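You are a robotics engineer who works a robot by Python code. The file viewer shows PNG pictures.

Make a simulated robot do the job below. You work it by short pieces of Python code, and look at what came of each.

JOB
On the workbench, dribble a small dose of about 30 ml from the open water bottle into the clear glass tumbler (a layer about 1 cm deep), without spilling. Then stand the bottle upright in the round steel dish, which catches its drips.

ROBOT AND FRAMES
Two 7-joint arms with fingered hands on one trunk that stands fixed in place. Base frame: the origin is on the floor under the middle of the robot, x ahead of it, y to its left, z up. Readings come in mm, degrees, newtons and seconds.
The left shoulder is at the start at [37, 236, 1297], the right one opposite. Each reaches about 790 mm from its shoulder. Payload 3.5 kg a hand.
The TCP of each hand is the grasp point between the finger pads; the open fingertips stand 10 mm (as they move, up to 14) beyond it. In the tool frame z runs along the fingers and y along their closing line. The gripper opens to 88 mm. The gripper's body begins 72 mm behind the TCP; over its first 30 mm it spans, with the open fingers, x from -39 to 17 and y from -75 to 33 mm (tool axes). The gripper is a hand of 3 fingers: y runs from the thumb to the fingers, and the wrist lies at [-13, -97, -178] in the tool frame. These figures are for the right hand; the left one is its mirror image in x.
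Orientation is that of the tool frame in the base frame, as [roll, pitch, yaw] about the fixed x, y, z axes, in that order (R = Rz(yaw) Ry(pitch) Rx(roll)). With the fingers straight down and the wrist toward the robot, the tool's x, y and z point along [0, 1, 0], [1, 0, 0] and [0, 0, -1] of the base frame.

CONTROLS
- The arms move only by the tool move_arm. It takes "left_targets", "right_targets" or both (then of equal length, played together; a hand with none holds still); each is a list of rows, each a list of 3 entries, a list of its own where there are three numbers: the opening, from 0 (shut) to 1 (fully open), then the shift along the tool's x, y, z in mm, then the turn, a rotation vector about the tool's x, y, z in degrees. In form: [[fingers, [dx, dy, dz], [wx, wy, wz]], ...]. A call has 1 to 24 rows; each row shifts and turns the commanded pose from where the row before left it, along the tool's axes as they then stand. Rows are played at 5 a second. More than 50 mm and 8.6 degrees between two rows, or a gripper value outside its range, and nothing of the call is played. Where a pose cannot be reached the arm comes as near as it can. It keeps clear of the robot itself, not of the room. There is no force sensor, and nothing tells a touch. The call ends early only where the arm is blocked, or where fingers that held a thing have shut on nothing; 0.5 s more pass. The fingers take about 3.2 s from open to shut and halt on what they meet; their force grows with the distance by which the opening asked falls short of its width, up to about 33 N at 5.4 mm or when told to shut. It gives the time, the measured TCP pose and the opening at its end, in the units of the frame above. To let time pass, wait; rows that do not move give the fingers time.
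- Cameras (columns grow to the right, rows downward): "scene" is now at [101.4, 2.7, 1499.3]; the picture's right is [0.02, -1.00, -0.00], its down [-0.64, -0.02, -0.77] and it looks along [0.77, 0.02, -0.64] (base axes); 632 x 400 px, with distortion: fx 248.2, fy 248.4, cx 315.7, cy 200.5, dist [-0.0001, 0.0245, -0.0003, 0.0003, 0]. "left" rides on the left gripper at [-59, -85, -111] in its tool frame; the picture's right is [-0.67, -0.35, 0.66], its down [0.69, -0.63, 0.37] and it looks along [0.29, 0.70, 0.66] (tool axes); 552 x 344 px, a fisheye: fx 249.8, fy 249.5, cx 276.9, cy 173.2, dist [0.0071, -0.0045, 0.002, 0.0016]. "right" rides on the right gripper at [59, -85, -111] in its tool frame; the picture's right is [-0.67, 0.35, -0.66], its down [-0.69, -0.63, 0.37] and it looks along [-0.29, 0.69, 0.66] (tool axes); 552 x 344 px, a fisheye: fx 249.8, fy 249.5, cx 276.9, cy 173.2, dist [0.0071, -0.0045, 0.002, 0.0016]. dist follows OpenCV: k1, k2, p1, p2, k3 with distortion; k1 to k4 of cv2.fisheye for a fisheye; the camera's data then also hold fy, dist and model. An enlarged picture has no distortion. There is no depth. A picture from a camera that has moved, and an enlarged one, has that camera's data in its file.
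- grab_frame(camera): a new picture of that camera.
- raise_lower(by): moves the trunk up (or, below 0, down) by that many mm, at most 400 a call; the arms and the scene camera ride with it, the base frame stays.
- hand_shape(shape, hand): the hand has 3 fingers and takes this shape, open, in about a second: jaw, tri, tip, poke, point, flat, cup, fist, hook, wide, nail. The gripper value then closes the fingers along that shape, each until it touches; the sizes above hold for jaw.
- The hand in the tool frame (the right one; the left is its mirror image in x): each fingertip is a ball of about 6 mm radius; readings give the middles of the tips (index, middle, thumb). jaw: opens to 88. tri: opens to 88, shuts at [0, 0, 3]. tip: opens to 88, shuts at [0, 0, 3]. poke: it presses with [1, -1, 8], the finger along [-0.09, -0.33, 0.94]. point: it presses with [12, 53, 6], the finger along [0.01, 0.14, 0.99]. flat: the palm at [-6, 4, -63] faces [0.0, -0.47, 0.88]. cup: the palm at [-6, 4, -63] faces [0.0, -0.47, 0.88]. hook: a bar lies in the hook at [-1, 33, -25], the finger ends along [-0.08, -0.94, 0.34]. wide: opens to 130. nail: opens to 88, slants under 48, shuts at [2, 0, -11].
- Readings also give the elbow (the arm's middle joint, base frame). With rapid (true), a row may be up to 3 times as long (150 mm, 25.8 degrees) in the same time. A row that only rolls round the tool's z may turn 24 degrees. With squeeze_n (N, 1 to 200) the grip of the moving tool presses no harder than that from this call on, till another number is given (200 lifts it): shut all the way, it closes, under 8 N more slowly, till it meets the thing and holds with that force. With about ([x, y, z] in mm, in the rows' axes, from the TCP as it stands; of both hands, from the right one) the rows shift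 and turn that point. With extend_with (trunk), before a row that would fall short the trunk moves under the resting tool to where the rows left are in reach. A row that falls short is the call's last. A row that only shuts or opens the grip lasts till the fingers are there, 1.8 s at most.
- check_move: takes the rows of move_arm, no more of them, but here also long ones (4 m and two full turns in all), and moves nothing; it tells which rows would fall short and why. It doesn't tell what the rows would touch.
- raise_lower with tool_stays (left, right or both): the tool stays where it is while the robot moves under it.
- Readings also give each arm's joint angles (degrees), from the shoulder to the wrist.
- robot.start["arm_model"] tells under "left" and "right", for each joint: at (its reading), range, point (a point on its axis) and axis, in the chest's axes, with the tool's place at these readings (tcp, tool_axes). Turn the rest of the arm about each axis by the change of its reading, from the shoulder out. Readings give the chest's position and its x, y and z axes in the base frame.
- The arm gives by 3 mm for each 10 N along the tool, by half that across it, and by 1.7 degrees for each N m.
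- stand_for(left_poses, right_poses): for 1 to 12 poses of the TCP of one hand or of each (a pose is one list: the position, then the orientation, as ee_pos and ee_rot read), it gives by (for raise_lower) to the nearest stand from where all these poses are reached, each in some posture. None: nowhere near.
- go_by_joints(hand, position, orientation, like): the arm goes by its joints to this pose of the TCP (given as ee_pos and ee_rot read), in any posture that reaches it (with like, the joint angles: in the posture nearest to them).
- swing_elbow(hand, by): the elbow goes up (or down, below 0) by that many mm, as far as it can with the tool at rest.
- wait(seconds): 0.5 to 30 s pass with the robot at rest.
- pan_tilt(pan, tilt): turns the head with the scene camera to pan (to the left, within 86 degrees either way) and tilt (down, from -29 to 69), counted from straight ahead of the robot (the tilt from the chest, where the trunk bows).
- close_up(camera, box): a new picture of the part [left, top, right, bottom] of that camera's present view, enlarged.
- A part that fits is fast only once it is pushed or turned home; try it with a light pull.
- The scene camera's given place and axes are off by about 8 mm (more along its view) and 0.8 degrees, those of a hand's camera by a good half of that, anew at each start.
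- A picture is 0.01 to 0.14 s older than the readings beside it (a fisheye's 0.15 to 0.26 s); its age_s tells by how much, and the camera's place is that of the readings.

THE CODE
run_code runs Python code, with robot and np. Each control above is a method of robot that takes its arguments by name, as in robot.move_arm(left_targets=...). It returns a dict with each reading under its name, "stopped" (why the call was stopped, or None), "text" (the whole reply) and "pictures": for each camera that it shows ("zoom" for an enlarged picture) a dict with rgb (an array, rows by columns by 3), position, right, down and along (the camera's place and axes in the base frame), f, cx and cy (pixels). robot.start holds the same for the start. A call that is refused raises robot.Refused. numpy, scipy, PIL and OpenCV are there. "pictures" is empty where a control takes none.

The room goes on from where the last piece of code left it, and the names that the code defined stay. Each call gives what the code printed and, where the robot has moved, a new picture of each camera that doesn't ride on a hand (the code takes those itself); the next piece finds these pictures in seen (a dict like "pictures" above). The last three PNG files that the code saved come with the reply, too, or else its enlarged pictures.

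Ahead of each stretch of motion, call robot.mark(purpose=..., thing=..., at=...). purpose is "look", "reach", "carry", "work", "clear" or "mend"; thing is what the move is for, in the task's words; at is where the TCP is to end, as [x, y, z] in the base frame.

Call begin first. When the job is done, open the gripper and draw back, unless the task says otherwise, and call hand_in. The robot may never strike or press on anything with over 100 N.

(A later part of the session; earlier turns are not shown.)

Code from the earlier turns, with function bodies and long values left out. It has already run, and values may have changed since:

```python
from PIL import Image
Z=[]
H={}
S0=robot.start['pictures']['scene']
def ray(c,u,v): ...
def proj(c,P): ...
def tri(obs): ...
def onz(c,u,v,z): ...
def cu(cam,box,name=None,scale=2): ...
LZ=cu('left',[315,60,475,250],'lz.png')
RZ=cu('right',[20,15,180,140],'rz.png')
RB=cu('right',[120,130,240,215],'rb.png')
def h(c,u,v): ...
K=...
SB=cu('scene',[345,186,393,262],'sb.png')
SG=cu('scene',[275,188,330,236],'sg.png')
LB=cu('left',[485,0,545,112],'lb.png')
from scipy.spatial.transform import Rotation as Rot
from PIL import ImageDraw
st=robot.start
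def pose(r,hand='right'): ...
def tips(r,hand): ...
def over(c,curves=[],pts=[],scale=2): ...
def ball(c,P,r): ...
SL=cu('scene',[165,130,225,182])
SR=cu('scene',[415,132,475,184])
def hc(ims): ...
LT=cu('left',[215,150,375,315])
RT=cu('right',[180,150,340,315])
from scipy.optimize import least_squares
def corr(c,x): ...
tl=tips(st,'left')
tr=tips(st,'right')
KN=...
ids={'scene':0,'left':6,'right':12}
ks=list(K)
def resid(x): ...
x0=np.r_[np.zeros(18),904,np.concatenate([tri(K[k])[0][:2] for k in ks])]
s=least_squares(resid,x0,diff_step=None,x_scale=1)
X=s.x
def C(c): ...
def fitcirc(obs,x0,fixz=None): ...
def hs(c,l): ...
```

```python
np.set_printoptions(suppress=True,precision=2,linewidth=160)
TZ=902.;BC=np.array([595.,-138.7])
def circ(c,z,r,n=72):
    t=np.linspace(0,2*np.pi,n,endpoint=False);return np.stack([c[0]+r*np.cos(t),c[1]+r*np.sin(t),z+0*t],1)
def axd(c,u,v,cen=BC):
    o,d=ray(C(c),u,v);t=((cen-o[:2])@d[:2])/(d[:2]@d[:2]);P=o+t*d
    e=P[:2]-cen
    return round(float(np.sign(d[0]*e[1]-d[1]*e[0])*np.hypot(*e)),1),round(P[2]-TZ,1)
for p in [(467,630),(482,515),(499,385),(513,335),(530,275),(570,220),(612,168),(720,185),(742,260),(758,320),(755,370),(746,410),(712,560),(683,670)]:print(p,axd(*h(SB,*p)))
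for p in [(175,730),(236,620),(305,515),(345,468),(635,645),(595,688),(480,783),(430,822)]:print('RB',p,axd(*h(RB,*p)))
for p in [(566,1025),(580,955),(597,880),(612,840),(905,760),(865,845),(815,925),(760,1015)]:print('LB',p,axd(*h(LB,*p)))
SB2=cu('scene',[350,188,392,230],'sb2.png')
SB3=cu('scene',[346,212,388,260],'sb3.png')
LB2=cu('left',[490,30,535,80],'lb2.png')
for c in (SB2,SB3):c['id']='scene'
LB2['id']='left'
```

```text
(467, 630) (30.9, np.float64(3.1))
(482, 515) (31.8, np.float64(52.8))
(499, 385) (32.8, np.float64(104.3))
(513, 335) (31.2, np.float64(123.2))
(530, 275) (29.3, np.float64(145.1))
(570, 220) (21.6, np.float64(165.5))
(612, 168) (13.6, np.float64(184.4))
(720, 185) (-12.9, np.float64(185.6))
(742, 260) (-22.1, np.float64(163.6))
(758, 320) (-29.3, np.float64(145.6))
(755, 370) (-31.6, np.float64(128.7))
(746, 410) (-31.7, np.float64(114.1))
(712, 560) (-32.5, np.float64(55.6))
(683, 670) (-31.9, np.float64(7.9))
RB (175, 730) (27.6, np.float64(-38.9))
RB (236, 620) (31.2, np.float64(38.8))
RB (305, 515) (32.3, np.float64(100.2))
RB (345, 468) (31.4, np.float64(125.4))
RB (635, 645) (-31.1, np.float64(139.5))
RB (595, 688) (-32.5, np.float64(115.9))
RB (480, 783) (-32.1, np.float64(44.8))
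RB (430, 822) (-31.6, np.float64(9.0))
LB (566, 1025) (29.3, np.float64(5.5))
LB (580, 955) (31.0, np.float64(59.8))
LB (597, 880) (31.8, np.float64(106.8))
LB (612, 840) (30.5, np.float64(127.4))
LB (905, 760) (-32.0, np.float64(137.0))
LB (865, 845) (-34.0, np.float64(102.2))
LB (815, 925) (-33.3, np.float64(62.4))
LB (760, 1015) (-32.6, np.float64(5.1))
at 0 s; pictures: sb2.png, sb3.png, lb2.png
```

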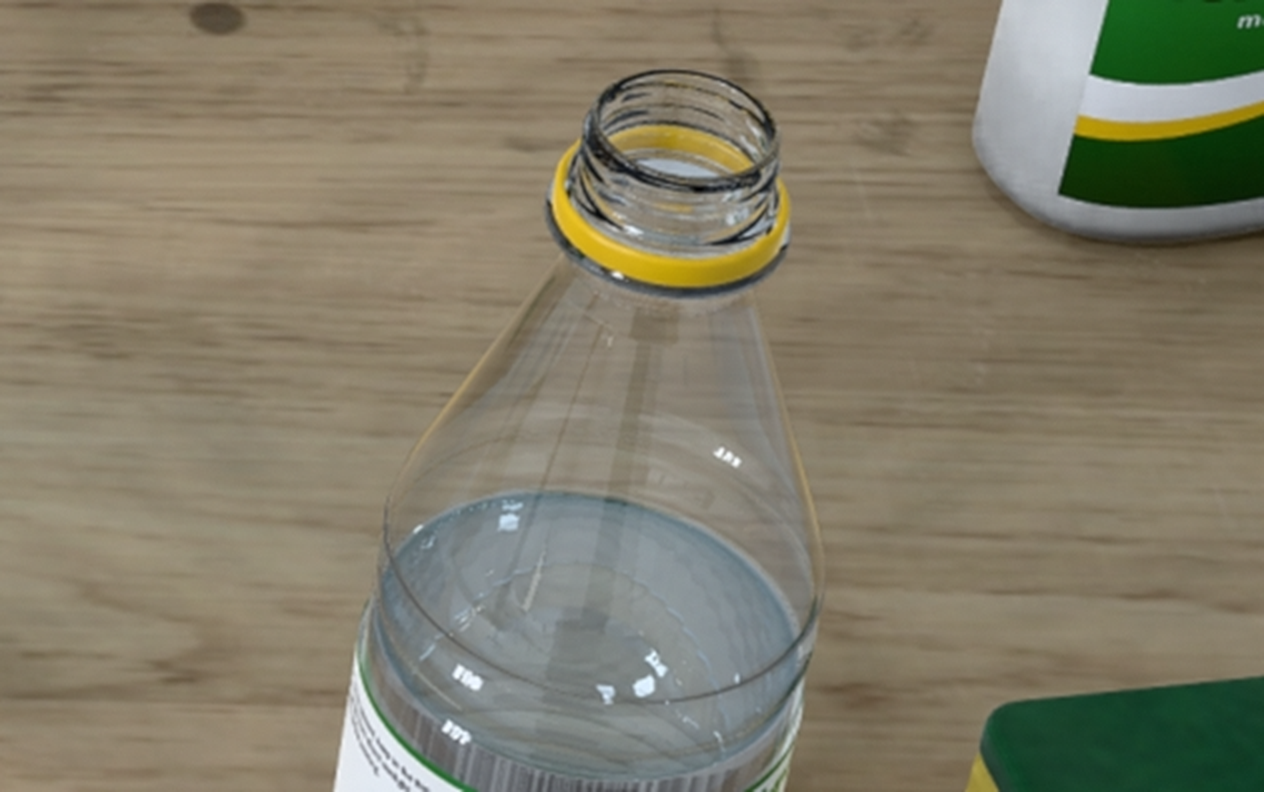

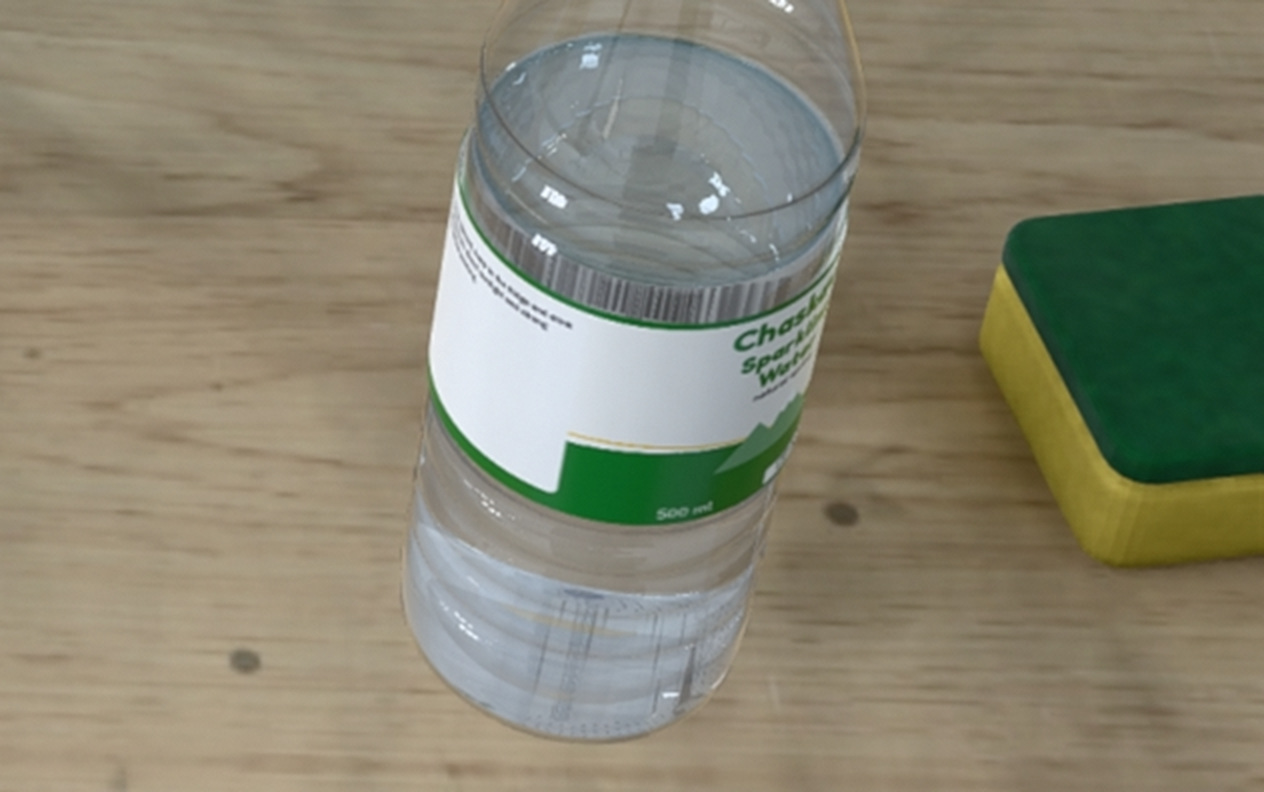

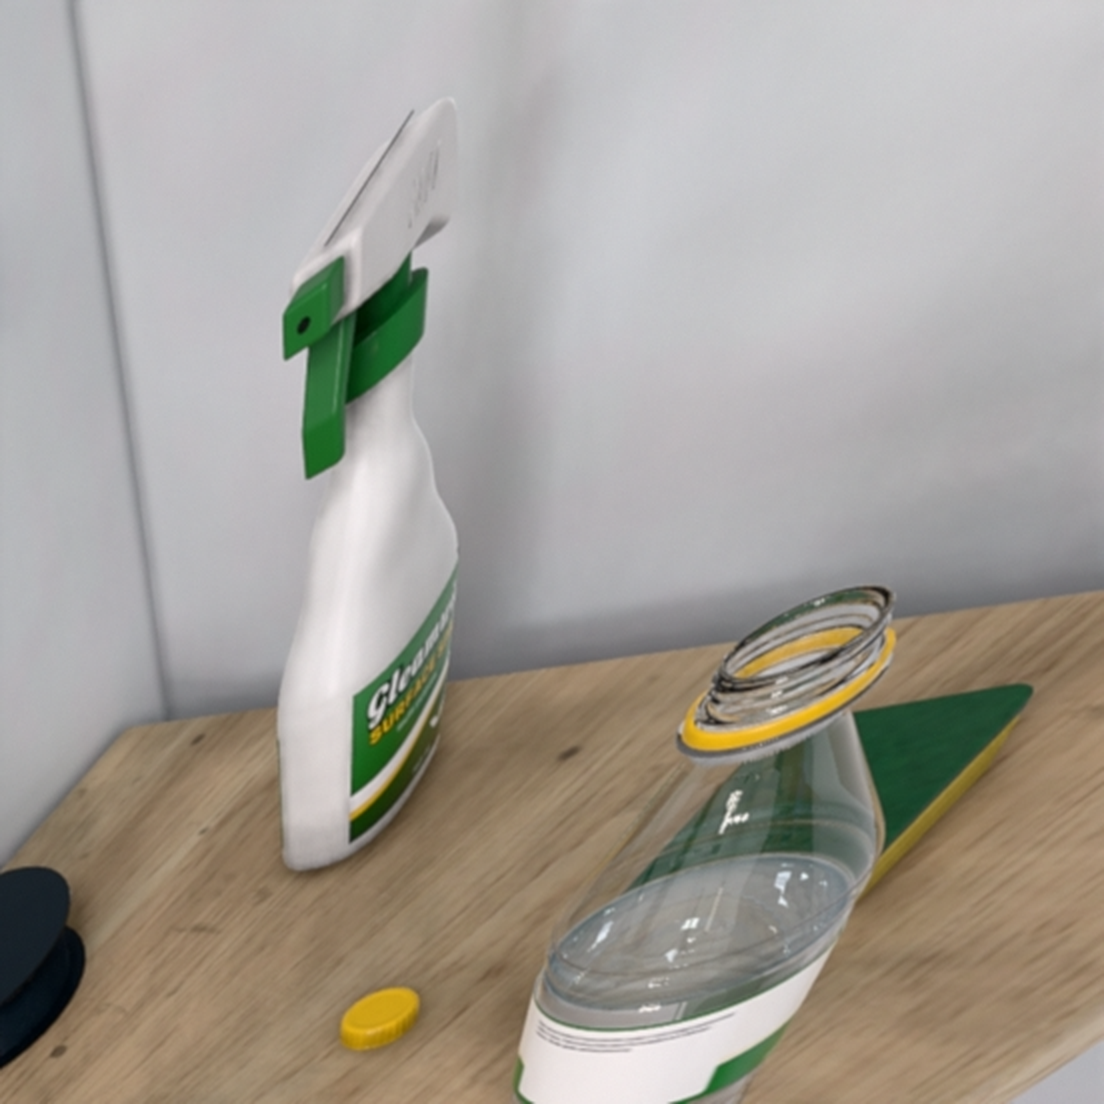

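```python
prof=np.array([(1,26),(6,31),(105,31.3),(125,30.7),(138,30.5),(146,28.3),(165,21),(185,12.4),(190,11),(211,11)])
g=np.mgrid[-32:32.1:1,-32:32.1:1,1.25:211:.5].reshape(3,-1).T
g=g[np.hypot(g[:,0],g[:,1])<np.interp(g[:,2],*prof.T)]
V0=(g[:,2]<117.5).sum()*.5e-3;print('V0',V0,'cap',len(g)*.5e-3)
def hold(t):
    t=np.radians(t);hh=g[:,2]*np.cos(t)-g[:,0]*np.sin(t);return (hh<211*np.cos(t)-11*np.sin(t)).sum()*.5e-3
print([(t,round(hold(t))) for t in range(70,88)])
def Rside(hand,psi,pitch=0):
    a=np.radians(psi);b=np.radians(pitch);z=np.array([np.cos(a)*np.cos(b),np.sin(a)*np.cos(b),-np.sin(b)])
    y=np.array([np.sin(a),-np.cos(a),0])*(1 if hand=='right' else -1)
    return np.stack([np.cross(y,z),y,z],1)
def eul(R):return list(map(float,Rot.from_matrix(R).as_euler('xyz',degrees=True)))
import warnings;warnings.filterwarnings('ignore')
def P6(p,R):return list(map(float,p))+eul(R)
for psi in (45,60,70):
    print('R dish',psi,robot.stand_for(right_poses=[P6([656,249,990],Rside('right',psi,1))])['text'])
for psi in (-30,-45,-60,-70):
    print('L bottle',psi,robot.stand_for(left_poses=[P6([598,-145,982],Rside('left',psi,1))])['text'])
c=C(S0)
for n,p in dict(fr=(460,274),fl=(0,262),br=(408,161),timer=(259,188),orange=(288,248),sponge=(407,240),spray=(402,195),scaleNR=(193,244),scaleFR=(217,200)).items():print(n,onz(c,*p,TZ))
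print('wall foot',onz(c,398,340,0),onz(c,410,398,0))
```

```text
V0 352.6145 cap 499.462
[(70, 460), (71, 454), (72, 448), (73, 441), (74, 434), (75, 425), (76, 414), (77, 402), (78, 388), (79, 371), (80, 352), (81, 332), (82, 311), (83, 289), (84, 266), (85, 244), (86, 221), (87, 198)]
R dish 45 by: None
R dish 60 by: -300.0
R dish 70 by: -300.0
L bottle -30 by: -200.0
L bottle -45 by: -200.0
L bottle -60 by: -200.0
L bottle -70 by: -200.0
fr [ 516.6 -399.2  902. ]
fl [521.  876.1 902. ]
br [1134.  -413.5  902. ]
timer [893.1 243.8 902. ]
orange [590.5  91.8 902. ]
sponge [ 637.1 -283.3  902. ]
spray [ 870.8 -322.9  902. ]
scaleNR [595.6 387.9 902. ]
scaleFR [811.1 386.2 902. ]
wall foot [ 697.7 -463.8   -0. ] [ 441.8 -460.1    0. ]
at 0 s; pictures: scene
```

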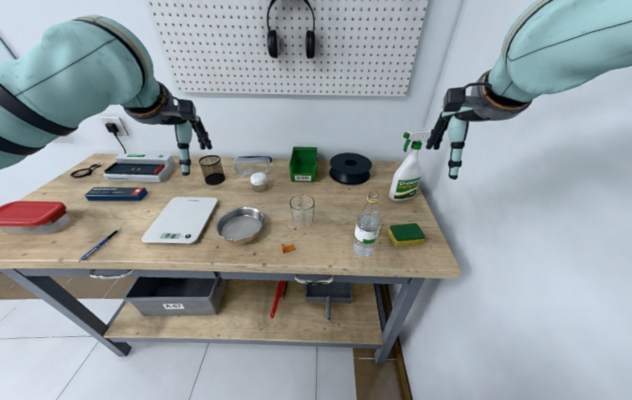

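```python
AM=robot.start['arm_model']
def fk(q,hand,chest):
    m=AM[hand];T=np.eye(3);t=np.zeros(3);pts=[];axs=[]
    for i in range(7):
        p=np.array(m['point'][i]);a=np.array(m['axis'][i]);a=a/np.linalg.norm(a)
        pts.append(T@p+t);axs.append(T@a)
        R=Rot.from_rotvec(a*np.radians(q[i]-m['at'][i])).as_matrix()
        t=T@(p-R@p)+t;T=T@R
    cp,cA=chest
    return cA@(T@np.array(m['tcp'])+t)+cp,cA@T@np.array(m['tool_axes']).T,np.array(pts)@cA.T+cp,np.array(axs)@cA.T
def chest(r,dz=0):return np.array(r['chest position'])+[0,0,dz],np.array(r['chest axes']).T
print(fk(st['left_joint angles'],'left',chest(st))[:3])
def ik(p,R,q0,ch,hand='left'):
    rg=np.array(AM[hand]['range'])
    def f(q):
        pp,RR,_,_=fk(q,hand,ch);return np.r_[pp-p,200*Rot.from_matrix(RR@R.T).as_rotvec(),.01*(q-q0)]
    s=least_squares(f,np.clip(q0,rg[:,0]+.1,rg[:,1]-.1),bounds=(rg[:,0],rg[:,1]));return s.x,np.linalg.norm(s.fun[:6])
def rel(p0,R0,p1,R1,g):return [float(g),[float(v) for v in R0.T@(p1-p0)],[float(v) for v in np.degrees(Rot.from_matrix(R0.T@R1).as_rotvec())]]
p0,R0=pose(st,'left')
for pit in (10,15,25):
  for psi in (-55,-70):
    R=Rside('left',psi,pit);p=np.r_[BC,982]+8*R[:,2]
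    print(pit,psi,robot.stand_for(left_poses=[P6(p,R)])['text'],robot.check_move(left_targets=[rel(p0,R0,p-90*R[:,2],R,1),[1,[0,0,90],[0,0,0]]])['text'])
```

```text
(array([ 512.44,  238.21, 1256.51]), array([[-0.,  1.,  0.],
       [ 1.,  0., -0.],
       [-0.,  0., -1.]]), array([[  17.92,  174.1 , 1283.41],
       [  37.18,  237.4 , 1296.06],
       [  95.52,  306.39, 1295.89],
       [ 251.48,  450.55, 1308.46],
       [ 319.63,  398.21, 1350.89],
       [ 415.48,  251.03, 1434.25],
       [ 448.54,  251.  , 1390.38]]))
10 -55 by: -200.0 left hand would fall short: row 2 (row 2: the arm would meet the robot's body; short by 21.0 mm and 0.0 degrees; another posture of the arm reaches the last pose; with extend_with the robot looks for a place from which the rows are in reach)
left fingertips at the last pose, as now bent (base frame): [[640.0, -120.0, 987.0], [640.0, -119.0, 973.0], [558.0, -176.0, 982.0]]
10 -70 by: -200.0 every row is in reach
left fingertips at the last pose, as now bent (base frame): [[644.0, -133.0, 987.0], [644.0, -131.0, 973.0], [550.0, -165.0, 982.0]]
15 -55 by: -200.0 every row is in reach
left fingertips at the last pose, as now bent (base frame): [[640.0, -121.0, 986.0], [640.0, -118.0, 972.0], [558.0, -175.0, 981.0]]
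15 -70 by: -200.0 every row is in reach
left fingertips at the last pose, as now bent (base frame): [[644.0, -133.0, 986.0], [644.0, -130.0, 972.0], [550.0, -165.0, 981.0]]
25 -55 by: -200.0 every row is in reach
left fingertips at the last pose, as now bent (base frame): [[640.0, -121.0, 984.0], [638.0, -116.0, 971.0], [558.0, -175.0, 980.0]]
25 -70 by: -200.0 every row is in reach
left fingertips at the last pose, as now bent (base frame): [[644.0, -133.0, 984.0], [643.0, -128.0, 971.0], [550.0, -164.0, 980.0]]
at 0 s; pictures: scene
```

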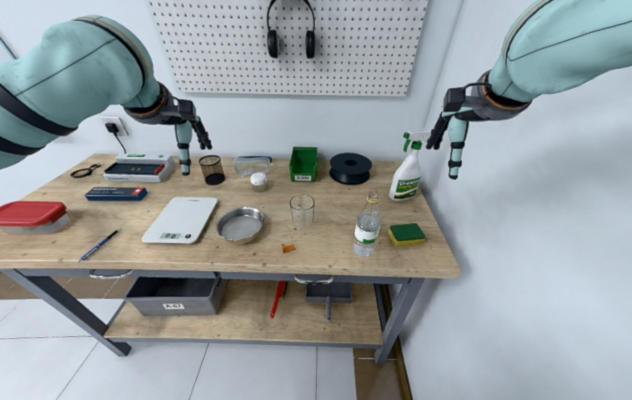

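```python
GC=np.array([703.,53.7]);RIM=992.5;DC=np.array([656.5,249.3])
def Rz(a):return Rot.from_euler('z',a,degrees=True).as_matrix()
def plan(psi=-68,pit=15,gh=78,dep=9,psip=-45,axo=33,psid=-40):
    Rg=Rside('left',psi,pit);pg=np.r_[BC,TZ+gh]+dep*Rg[:,2]
    base_t=Rg.T@(np.r_[BC,TZ]-pg);ax_t=Rg.T@np.array([0,0,1.])
    Ru=Rside('left',psip,pit);a=np.radians(psip+axo);A=np.array([np.cos(a),np.sin(a),0]);D=np.array([np.sin(a),-np.cos(a),0])
    lip_t=base_t+211*ax_t+11*Ru.T@D
    W=[(pg-85*Rg[:,2],Rg),(pg,Rg),(pg+[0,0,70],Rg)]
    W.append((np.array([600,160,975])-Ru@base_t,Ru))
    for t,back,zz in ((30,50,1150),(60,22,1070),(82,10,1014),(60,22,1070),(30,50,1150)):
        R=Rot.from_rotvec(A*np.radians(t)).as_matrix()@Ru
        W.append((np.r_[GC,zz]-back*D-R@lip_t,R))
    Rd=Rside('left',psid,pit)
    W+=[(np.r_[DC,960]-Rd@base_t,Rd),(np.r_[DC,906]-Rd@base_t,Rd)]
    return W
def sim(W,dz,q=None,pr=None,r=None):
    r=r or st
    ch=chest(r,dz);q=np.array(r['left_joint angles']);p,R=pose(r,'left');p=p+[0,0,dz]
    for p1,R1 in W:
        rv=Rot.from_matrix(R.T@R1).as_rotvec();mb=999
        for s in np.linspace(0,1,9)[1:]:
            q,e=ik(p+(p1-p)*s,R@Rot.from_rotvec(rv*s).as_matrix(),q,ch)
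            _,_,pts,ax=fk(q,'left',ch);b=np.degrees(np.arccos(ax[4]@ax[6]));mb=min(mb,b)
        print(p1.round(),q.round(),'err',round(e,1),'elbow',pts[3].round(),'wrist',pts[5].round(),'bend',round(b),round(mb));p,R=p1,R1
def chk(W,r):
    p,R=pose(r,'left');rows=[]
    for p1,R1 in W:rows.append(rel(p,R,p1,R1,1));p,R=p1,R1
    return robot.check_move(left_targets=rows)['text']
W=plan()
for dz in (0,-100,-200):print(dz);sim(W,dz)
print(chk(W,st))
print(robot.stand_for(left_poses=[P6(*w) for w in W])['text'])
```

```text
0
[ 567.  -71. 1000.] [ 29.   2. -31.  77.   0. -24. 109.] err 0.0 elbow [ 180.  225. 1025.] wrist [ 412.   55. 1033.] bend 21 21
[ 598. -147.  978.] [ 40. -15. -17.  48. -19.  -9. 106.] err 0.0 elbow [ 206.  132. 1066.] wrist [ 443.  -21. 1011.] bend 7 7
[ 598. -147. 1048.] [ 40. -10. -24.  64.  -4. -26. 108.] err 0.0 elbow [ 213.  151. 1063.] wrist [ 443.  -21. 1081.] bend 23 10
[ 606.  154. 1051.] [ 20.  11. -10.  95.   7. -39. 109.] err 0.0 elbow [ 147.  286. 1011.] wrist [ 414.  209. 1084.] bend 34 26
[ 736.  173. 1036.] [ 45.  11.  -9.  52. -23. -17. 101.] err 0.0 elbow [ 257.  261. 1088.] wrist [ 540.  210. 1072.] bend 15 15
[ 740.  191. 1008.] [ 49.  -5.  34.  43. -73.   8.  68.] err 0.0 elbow [ 259.  194. 1094.] wrist [ 540.  211. 1037.] bend 7 2
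[ 740.  194. 1001.] [ 54.  -9.  52.  38. -71.  21.  23.] err 0.0 elbow [ 266.  177. 1106.] wrist [ 539.  205. 1020.] bend 18 8
[ 740.  191. 1008.] [ 49.  -5.  33.  43. -71.   7.  67.] err 0.0 elbow [ 259.  195. 1093.] wrist [ 540.  211. 1037.] bend 6 6
[ 736.  173. 1036.] [ 44.   8.  -3.  52. -19. -16.  91.] err 0.0 elbow [ 256.  251. 1085.] wrist [ 540.  210. 1072.] bend 13 2
[ 663.  244. 1036.] [ 27.  17.  -3.  78.  12. -29. 101.] err 0.0 elbow [ 183.  311. 1036.] wrist [ 467.  282. 1069.] bend 25 15
[663. 244. 982.] [ 27.  15.  -3.  68.   7. -17.  99.] err 0.0 elbow [ 181.  301. 1032.] wrist [ 467.  282. 1015.] bend 15 15
-100
[ 567.  -71. 1000.] [ 37.  10. -35.  91.  11. -44. 122.] err 0.0 elbow [221. 254. 953.] wrist [ 412.   55. 1033.] bend 38 38
[ 598. -147.  978.] [ 45.  -3. -34.  69.  -3. -34. 125.] err 0.0 elbow [239. 179. 977.] wrist [ 443.  -21. 1011.] bend 29 29
[ 598. -147. 1048.] [ 50.  -1. -32.  76.   8. -46. 123.] err 0.0 elbow [258. 182. 996.] wrist [ 443.  -21. 1081.] bend 40 31
[ 606.  154. 1051.] [ 29.  22. -14. 106.  17. -60. 124.] err 0.0 elbow [192. 330. 948.] wrist [ 414.  209. 1084.] bend 51 43
[ 736.  173. 1036.] [ 50.  25. -26.  67.   1. -37. 110.] err 0.0 elbow [ 277.  318. 1029.] wrist [ 540.  210. 1072.] bend 32 32
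[ 740.  191. 1008.] [ 50.  27. -32.  63. -21. -33. 105.] err 0.0 elbow [ 275.  323. 1029.] wrist [ 540.  211. 1037.] bend 29 29
[ 740.  194. 1001.] [ 51.  27. -38.  62. -36. -34. 101.] err 0.0 elbow [ 277.  324. 1032.] wrist [ 539.  205. 1020.] bend 29 29
[ 740.  191. 1008.] [ 50.  27. -32.  63. -21. -33. 105.] err 0.0 elbow [ 276.  323. 1029.] wrist [ 540.  211. 1037.] bend 29 29
[ 736.  173. 1036.] [ 50.  25. -26.  67.   1. -37. 110.] err 0.0 elbow [ 277.  319. 1029.] wrist [ 540.  210. 1072.] bend 32 29
[ 663.  244. 1036.] [ 33.  30. -12.  90.  19. -47. 122.] err 0.0 elbow [208. 368. 979.] wrist [ 467.  282. 1069.] bend 40 33
[663. 244. 982.] [ 30.  27. -13.  85.  11. -37. 122.] err 0.0 elbow [195. 357. 962.] wrist [ 467.  282. 1015.] bend 32 32
-200
[ 567.  -71. 1000.] [ 49.  15. -35.  99.  24. -61. 131.] err 0.0 elbow [270. 268. 903.] wrist [ 412.   55. 1033.] bend 52 52
[ 598. -147.  978.] [ 56.   4. -38.  79.  13. -51. 133.] err 0.0 elbow [283. 200. 922.] wrist [ 443.  -21. 1011.] bend 44 44
[ 598. -147. 1048.] [ 63.   5. -34.  81.  22. -61. 132.] err 0.0 elbow [301. 195. 955.] wrist [ 443.  -21. 1081.] bend 52 45
[ 606.  154. 1051.] [ 41.  30. -15. 110.  31. -77. 134.] err 0.0 elbow [243. 355. 906.] wrist [ 414.  209. 1084.] bend 65 55
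[ 736.  173. 1036.] [ 60.  33. -30.  73.  18. -49. 111.] err 0.0 elbow [299. 341. 986.] wrist [ 540.  210. 1072.] bend 43 43
[ 740.  191. 1008.] [ 60.  37. -40.  72.   2. -45. 101.] err 0.0 elbow [295. 354. 990.] wrist [ 540.  211. 1037.] bend 39 39
[ 740.  194. 1001.] [ 61.  38. -47.  72.  -8. -44.  94.] err 0.0 elbow [297. 358. 997.] wrist [ 539.  205. 1020.] bend 38 38
[ 740.  191. 1008.] [ 60.  37. -40.  72.   2. -45. 101.] err 0.0 elbow [295. 354. 990.] wrist [ 540.  211. 1037.] bend 39 38
[ 736.  173. 1036.] [ 60.  33. -30.  73.  18. -49. 111.] err 0.0 elbow [299. 341. 986.] wrist [ 540.  210. 1072.] bend 43 39
[ 663.  244. 1036.] [ 43.  38. -13.  95.  32. -61. 128.] err 0.0 elbow [241. 391. 930.] wrist [ 467.  282. 1069.] bend 52 44
[663. 244. 982.] [ 37.  36. -15.  93.  24. -53. 128.] err 0.0 elbow [223. 387. 906.] wrist [ 467.  282. 1015.] bend 46 46
every row is in reach
left fingertips at the last pose, as now bent (base frame): [[696.0, 278.0, 988.0], [695.0, 281.0, 974.0], [631.0, 204.0, 983.0]]
by: -200.0
at 0 s; pictures: scene
```

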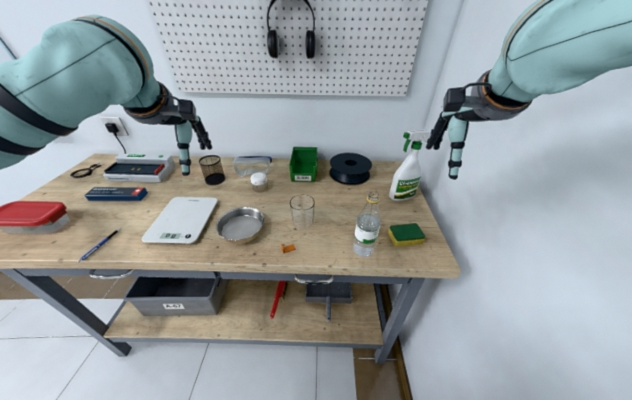

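```python
robot.mark(purpose='reach',thing='open water bottle',at=[598,-147,978])
r=robot.raise_lower(by=-150);print(r['text'])
W=plan();sim(W,0,r=r);print(chk(W,r))
```

```text
time_s: 1.1
left_ee_pos: [514.8, 237.2, 1229.2]
left_ee_rot: [-179.9, 0.1, 90.1]
left_opening: 87.4
left_shape: jaw
left_fingertips: [[-5.4, 49.7, 1.8], [8.6, 49.9, 2.7], [-0.1, -49.7, 0.6]]
left_joint angles: [75.1, 67.7, -43.2, 106.5, 103.9, -107.9, 86.1]
left_elbow: [246.2, 453.0, 1301.4]
right_ee_pos: [481.6, -209.5, 1259.1]
right_ee_rot: [-179.9, 0.1, 90.1]
right_opening: 87.8
right_shape: jaw
right_fingertips: [[5.5, 49.6, 1.5], [-9.6, 49.8, 3.4], [-0.8, -49.9, 0.7]]
right_joint angles: [150.7, 67.3, -138.4, 112.0, 114.9, -52.1, 74.1]
right_elbow: [161.0, -386.5, 1520.9]
trunk travel left (down, up): [-340.0, 115.0]
chest position: [-15.9, 1.1, 1263.1]
chest axes: [[0.9992, 0.0, -0.0393], [-0.0001, 1.0, -0.0009], [0.0393, 0.0009, 0.9992]]
head pan, tilt: [1.4, 37.9]
stopped: the arm was blocked; the commanded pose is now the measured one
[ 567.  -71. 1000.] [ 31.   7. -35.  82.  -1. -29. 119.] err 0.0 elbow [ 195.  242. 1010.] wrist [ 412.   55. 1033.] bend 25 25
[ 598. -147.  978.] [ 40. -10. -26.  55. -19. -16. 120.] err 0.0 elbow [ 215.  152. 1041.] wrist [ 443.  -21. 1011.] bend 14 14
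[ 598. -147. 1048.] [ 43.  -6. -30.  68.  -3. -32. 119.] err 0.0 elbow [ 230.  170. 1047.] wrist [ 443.  -21. 1081.] bend 28 16
[ 606.  154. 1051.] [ 22.  18. -15.  99.   6. -45. 120.] err 0.0 elbow [ 160.  315. 1001.] wrist [ 414.  209. 1084.] bend 38 31
[ 736.  173. 1036.] [ 46.  18. -19.  58. -18. -24. 112.] err 0.0 elbow [ 263.  289. 1075.] wrist [ 540.  210. 1072.] bend 21 21
[ 740.  191. 1008.] [ 46.  15. -19.  51. -57. -20. 117.] err 0.0 elbow [ 263.  278. 1072.] wrist [ 540.  211. 1037.] bend 17 17
[ 740.  194. 1001.] [ 47.  17. -26.  47. -77. -25. 123.] err 0.0 elbow [ 267.  279. 1077.] wrist [ 539.  205. 1020.] bend 21 17
[ 740.  191. 1008.] [ 46.  16. -19.  51. -57. -20. 118.] err 0.0 elbow [ 263.  279. 1072.] wrist [ 540.  211. 1037.] bend 17 17
[ 736.  173. 1036.] [ 46.  18. -21.  58. -19. -25. 114.] err 0.0 elbow [ 264.  292. 1077.] wrist [ 540.  210. 1072.] bend 21 18
[ 663.  244. 1036.] [ 29.  27. -14.  82.   7. -33. 123.] err 0.0 elbow [ 191.  354. 1034.] wrist [ 467.  282. 1069.] bend 28 23
[663. 244. 982.] [ 27.  22. -13.  74.  -2. -22. 122.] err 0.0 elbow [ 184.  334. 1022.] wrist [ 467.  282. 1015.] bend 19 19
every row is in reach
left fingertips at the last pose, as now bent (base frame): [[697.0, 279.0, 988.0], [695.0, 281.0, 975.0], [631.0, 204.0, 984.0]]
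at 1 s; pictures: scene
```

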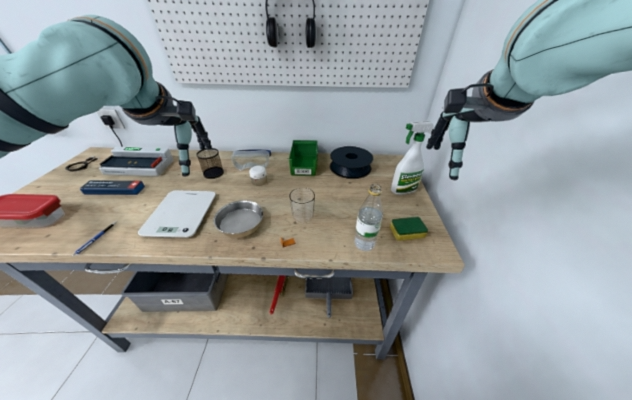

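```python
def vplane(c,a,b):
    o,d1=ray(C(c),*a);_,d2=ray(C(c),*b);n=np.cross(d1,d2);n/=np.linalg.norm(n);return n,n@o
pl=[vplane(LB,h(LB,191,10)[1:],h(LB,271,635)[1:]),vplane(S0,(462,2),(427,120)),vplane(H['right'],(520,40),(370,118))]
A=np.array([p[0] for p in pl]+[[0,0,1]]);b=np.array([p[1] for p in pl]+[1200]);print(A,np.linalg.lstsq(A,b,rcond=None)[:2])
for c in ['left','right']:
    z=robot.grab_frame(camera=c)['pictures'][c]
    Image.fromarray(z['rgb']).resize((1104,688),Image.LANCZOS).save(f'{c}.png')
SW=cu('scene',[350,300,470,400],'sw.png');SW['id']='scene'
print(fk(r['right_joint angles'],'right',chest(r))[2])
```

```text
[[ 0.66  0.75  0.  ]
 [ 0.39  0.92 -0.02]
 [ 0.38  0.93  0.02]
 [ 0.    0.    1.  ]] (array([1147.31, -450.16, 1199.91]), array([9.46]))
[[  21.23 -172.3  1262.9 ]
 [  32.27 -228.6  1298.12]
 [  63.19 -279.89 1365.82]
 [ 161.21 -387.   1521.34]
 [ 244.64 -341.66 1507.58]
 [ 381.72 -222.87 1437.82]
 [ 414.73 -222.93 1393.82]]
at 1 s; pictures: left.png, right.png, sw.png
```

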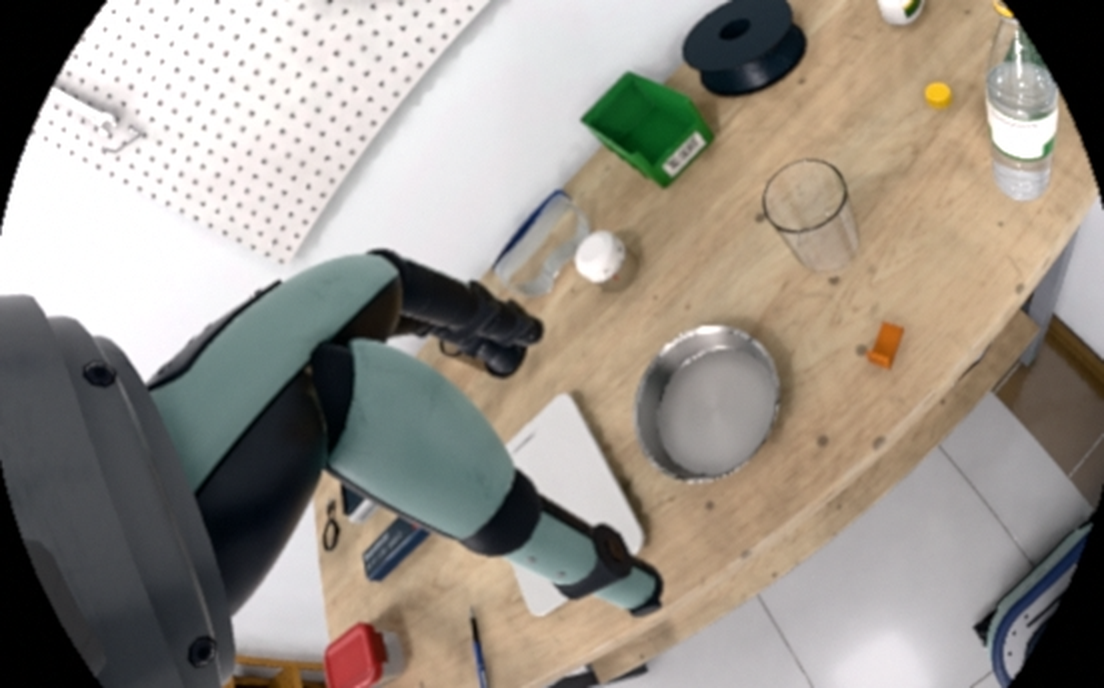

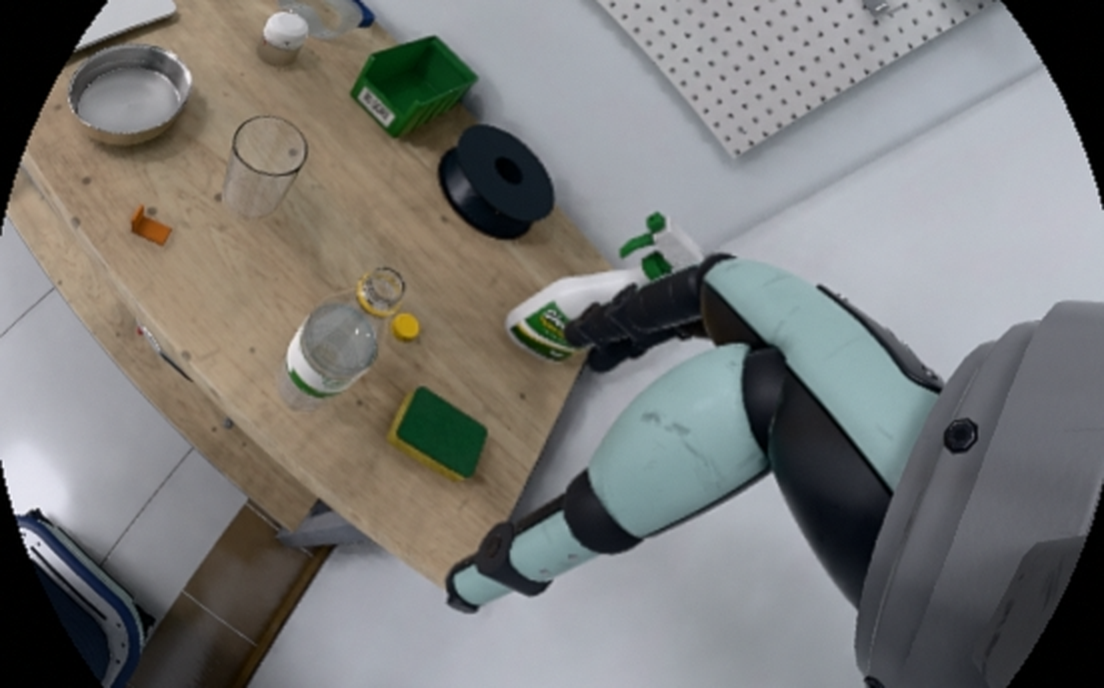

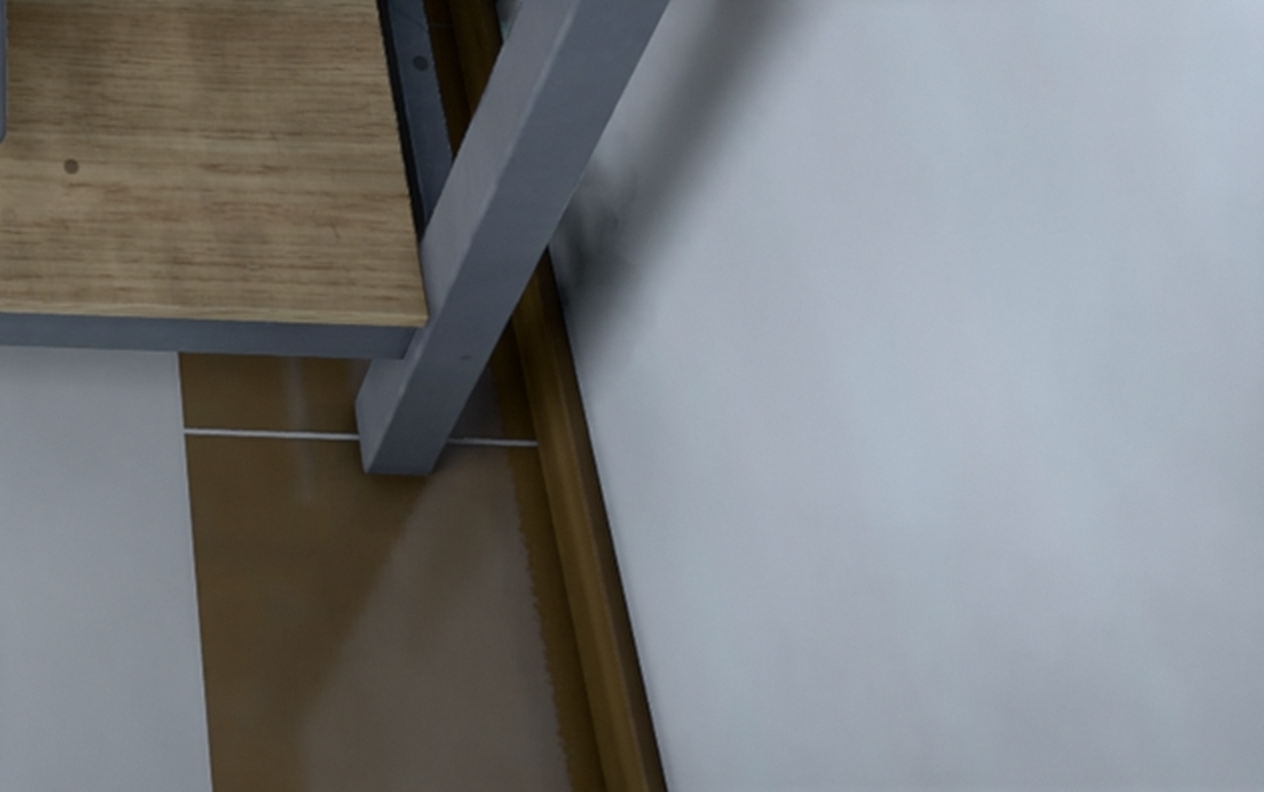

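```python
pr,Rr=pose(r,'right');q=np.array(r['right_joint angles']);ch=chest(r)
path=[np.array(v,float) for v in ([15,20,0],[45,45,0],[80,58,0],[105,62,0],[112,62,0])]
def ymin(pts):
    S,E,Wr=pts[1],pts[3],pts[5];u=(Wr-S)/np.linalg.norm(Wr-S);c=S+u*((E-S)@u);return c[1]-np.linalg.norm(E-c)*np.sqrt(1-u[1]**2)
for d in path:
    q,e=ik(pr+d,Rr,q,ch,'right');pts=fk(q,'right',ch)[2];print(d,q,pts[3],round(ymin(pts)))
for dz in (-60,-120):
    q,e=ik(pr+d,Rr,q,chest(r,dz),'right');pts=fk(q,'right',chest(r,dz))[2];print(dz,q,pts[3],round(ymin(pts)))
rowsR=[];a=pr
for d in path:rowsR.append(rel(a,Rr,pr+d,Rr,1));a=pr+d
print(robot.check_move(right_targets=rowsR)['text'])
print(onz(C(SW),*h(SW,538,443)[1:],0),onz(C(SW),*h(SW,603,788)[1:],0))
```

```text
[15. 20.  0.] [ 147.74   62.27 -136.12  107.61  116.64  -51.18   74.12] [ 180.31 -365.43 1523.86] -434
[45. 45.  0.] [ 143.26   55.94 -132.94   99.63  119.89  -51.16   72.44] [ 206.99 -337.89 1520.07] -406
[80. 58.  0.] [ 138.01   51.1  -129.82   89.78  123.6   -52.42   68.16] [ 232.98 -318.17 1507.1 ] -380
[105.  62.   0.] [ 134.18   48.2  -127.65   82.23  126.28  -53.89   64.35] [ 250.11 -307.14 1494.57] -363
[112.  62.   0.] [ 133.08   47.49 -127.04   80.04  127.03  -54.36   63.14] [ 254.67 -304.62 1490.61] -358
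-60 [ 135.45   47.46 -123.5    72.4   135.36  -64.32   58.7 ] [ 246.5  -300.51 1440.73] -342
-120 [ 136.93   45.28 -120.24   61.2   143.31  -75.3    54.9 ] [ 244.1  -286.75 1387.32] -317
every row is in reach
right fingertips at the last pose, as now bent (base frame): [[642.0, -145.0, 1258.0], [643.0, -159.0, 1257.0], [543.0, -150.0, 1259.0]]
[ 600.2 -437.6    0. ] [ 416.4 -435.5    0. ]
at 1 s; pictures: scene
```

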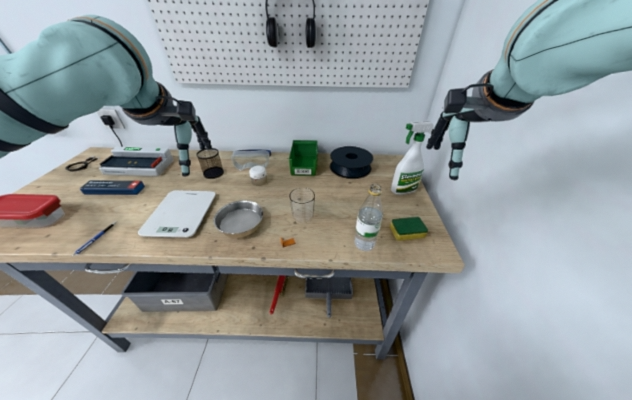

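```python
robot.mark(purpose='mend',thing='right elbow, away from the side wall',at=[float(v) for v in pr+path[-1]])
r=robot.move_arm(right_targets=rowsR);print(r['text'])
print(ymin(fk(r['right_joint angles'],'right',chest(r))[2]))
```

```text
time_s: 3.3
left_ee_pos: [515.2, 236.8, 1229.4]
left_ee_rot: [-179.9, 0.1, 90.0]
left_opening: 87.4
left_shape: jaw
left_fingertips: [[-5.4, 49.7, 1.8], [8.6, 49.9, 2.7], [-0.1, -49.7, 0.6]]
left_joint angles: [74.9, 67.7, -43.2, 106.5, 103.7, -107.7, 86.0]
left_elbow: [247.0, 456.8, 1304.1]
right_ee_pos: [592.8, -150.0, 1260.4]
right_ee_rot: [-179.9, 0.0, 90.1]
right_opening: 87.8
right_shape: jaw
right_fingertips: [[5.5, 49.6, 1.5], [-9.6, 49.8, 3.4], [-0.8, -49.9, 0.7]]
right_joint angles: [128.9, 51.3, -118.3, 81.8, 120.8, -60.5, 68.2]
right_elbow: [256.9, -324.8, 1479.8]
right joints allow a turn about the tool's z of: [90.0, -90.0]
trunk travel left (down, up): [-340.0, 115.0]
chest position: [-14.7, 1.8, 1264.4]
chest axes: [[0.9992, 0.0, -0.039], [0.0, 1.0, -0.0005], [0.039, 0.0005, 0.9992]]
head pan, tilt: [1.4, 37.9]
-362.8545846644387
at 3 s; pictures: scene
```

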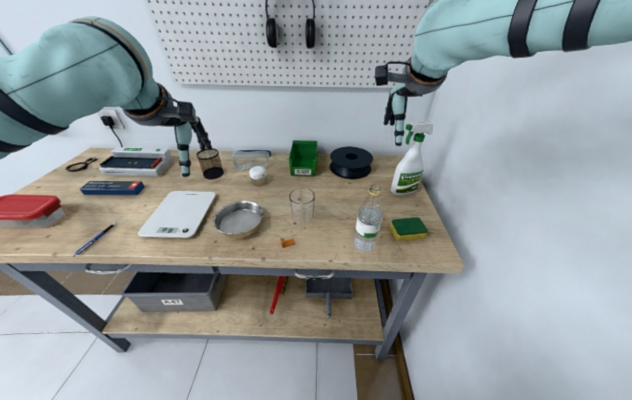

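```python
robot.mark(purpose='reach',thing='open water bottle',at=[598,-147,978])
r=robot.raise_lower(by=-120,tool_stays='right');print(r['text'])
W=plan();sim(W,0,r=r);print(chk(W,r))
```

```text
time_s: 5.8
left_ee_pos: [515.4, 236.7, 1111.1]
left_ee_rot: [-179.9, 0.1, 90.1]
left_opening: 87.4
left_shape: jaw
left_fingertips: [[-5.4, 49.7, 1.8], [8.6, 49.9, 2.7], [-0.1, -49.7, 0.6]]
left_joint angles: [88.8, 78.8, -53.3, 114.6, 107.5, -100.4, 88.7]
left_elbow: [249.3, 472.8, 1217.5]
right_ee_pos: [590.6, -150.9, 1261.0]
right_ee_rot: [-179.9, 0.1, 90.1]
right_opening: 87.8
right_shape: jaw
right_fingertips: [[5.5, 49.6, 1.5], [-9.6, 49.8, 3.4], [-0.8, -49.9, 0.7]]
right_joint angles: [145.7, 54.5, -114.6, 73.6, 136.2, -80.0, 64.6]
right_elbow: [257.2, -323.0, 1387.8]
trunk travel left (down, up): [-220.0, 235.0]
chest position: [16.7, 0.9, 1144.1]
chest axes: [[0.9889, -0.0001, -0.1487], [0.0, 1.0, -0.0006], [0.1487, 0.0006, 0.9889]]
head pan, tilt: [1.4, 37.9]
[ 567.  -71. 1000.] [ 53.  25. -48. 105.  13. -59. 149.] err 0.0 elbow [298. 308. 957.] wrist [ 412.   55. 1033.] bend 50 50
[ 598. -147.  978.] [ 59.  12. -50.  85.   4. -52. 151.] err 0.0 elbow [313. 231. 964.] wrist [ 443.  -21. 1011.] bend 45 45
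[ 598. -147. 1048.] [ 65.  13. -47.  90.  16. -61. 148.] err 0.0 elbow [333. 230. 994.] wrist [ 443.  -21. 1081.] bend 52 46
[ 606.  154. 1051.] [ 42.  44. -27. 118.  23. -72. 152.] err 0.0 elbow [247. 415. 974.] wrist [ 414.  209. 1084.] bend 61 55
[ 736.  173. 1036.] [ 61.  43. -42.  84.  11. -52. 131.] err 0.0 elbow [ 313.  382. 1034.] wrist [ 540.  210. 1072.] bend 44 44
[ 740.  191. 1008.] [ 63.  46. -52.  82.  -4. -51. 121.] err 0.0 elbow [ 313.  388. 1042.] wrist [ 540.  211. 1037.] bend 44 44
[ 740.  194. 1001.] [ 65.  46. -59.  81. -13. -54. 113.] err 0.0 elbow [ 318.  386. 1050.] wrist [ 539.  205. 1020.] bend 46 44
[ 740.  191. 1008.] [ 63.  46. -52.  82.  -4. -51. 121.] err 0.0 elbow [ 313.  388. 1042.] wrist [ 540.  211. 1037.] bend 44 44
[ 736.  173. 1036.] [ 61.  43. -42.  84.  11. -52. 131.] err 0.0 elbow [ 313.  382. 1035.] wrist [ 540.  210. 1072.] bend 44 44
[ 663.  244. 1036.] [ 42.  52. -26. 104.  22. -56. 149.] err 0.0 elbow [ 239.  443. 1000.] wrist [ 467.  282. 1069.] bend 48 45
[663. 244. 982.] [ 38.  48. -27. 100.  12. -49. 150.] err 0.0 elbow [226. 433. 973.] wrist [ 467.  282. 1015.] bend 42 42
every row is in reach
left fingertips at the last pose, as now bent (base frame): [[696.0, 279.0, 987.0], [695.0, 281.0, 973.0], [631.0, 205.0, 982.0]]
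at 6 s; pictures: scene
```

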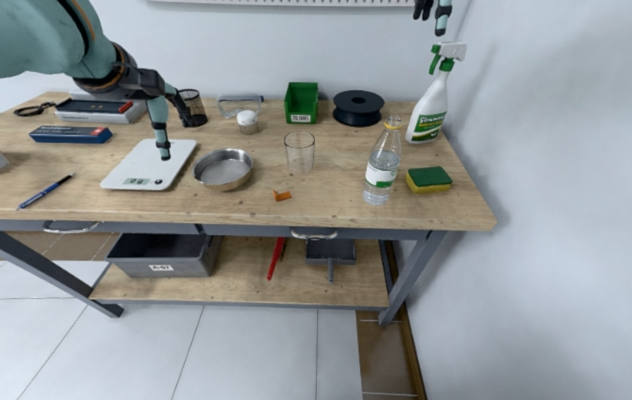

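```python
def grab(cam):
    z=robot.grab_frame(camera=cam)['pictures'][cam];z['id']=cam;return z
def look(cam,P,half):
    c=grab(cam);u,v=proj(C(c),P)[0];hh,ww=c['rgb'].shape[:2]
    hy=half*(.63 if cam=='scene' else 1)
    z=cu(cam,[max(0,u-half),max(0,v-hy),min(ww,u+half),min(hh,v+hy)]);z['id']=cam;return z
cur=[circ(BC,1113,13.3,36),circ(BC,1019.5,30.5,36),circ(BC,TZ+6,32,36),circ(GC,RIM,39.9,36),circ(GC,914,32,36),circ(DC,940,75.4,48),circ(DC,910,63.6,48)]
A1=look('scene',[650,50,990],140);A2=look('right',[640,-50,1000],55);A3=look('left',[670,170,930],90)
over(C(A1),cur).save('a.png');over(C(A2),cur).save('b.png');over(C(A3),cur).save('c.png')
print(A1['position'])
```

```text
[ 163.3    3.1 1341.6]
at 6 s; pictures: a.png, b.png, c.png
```

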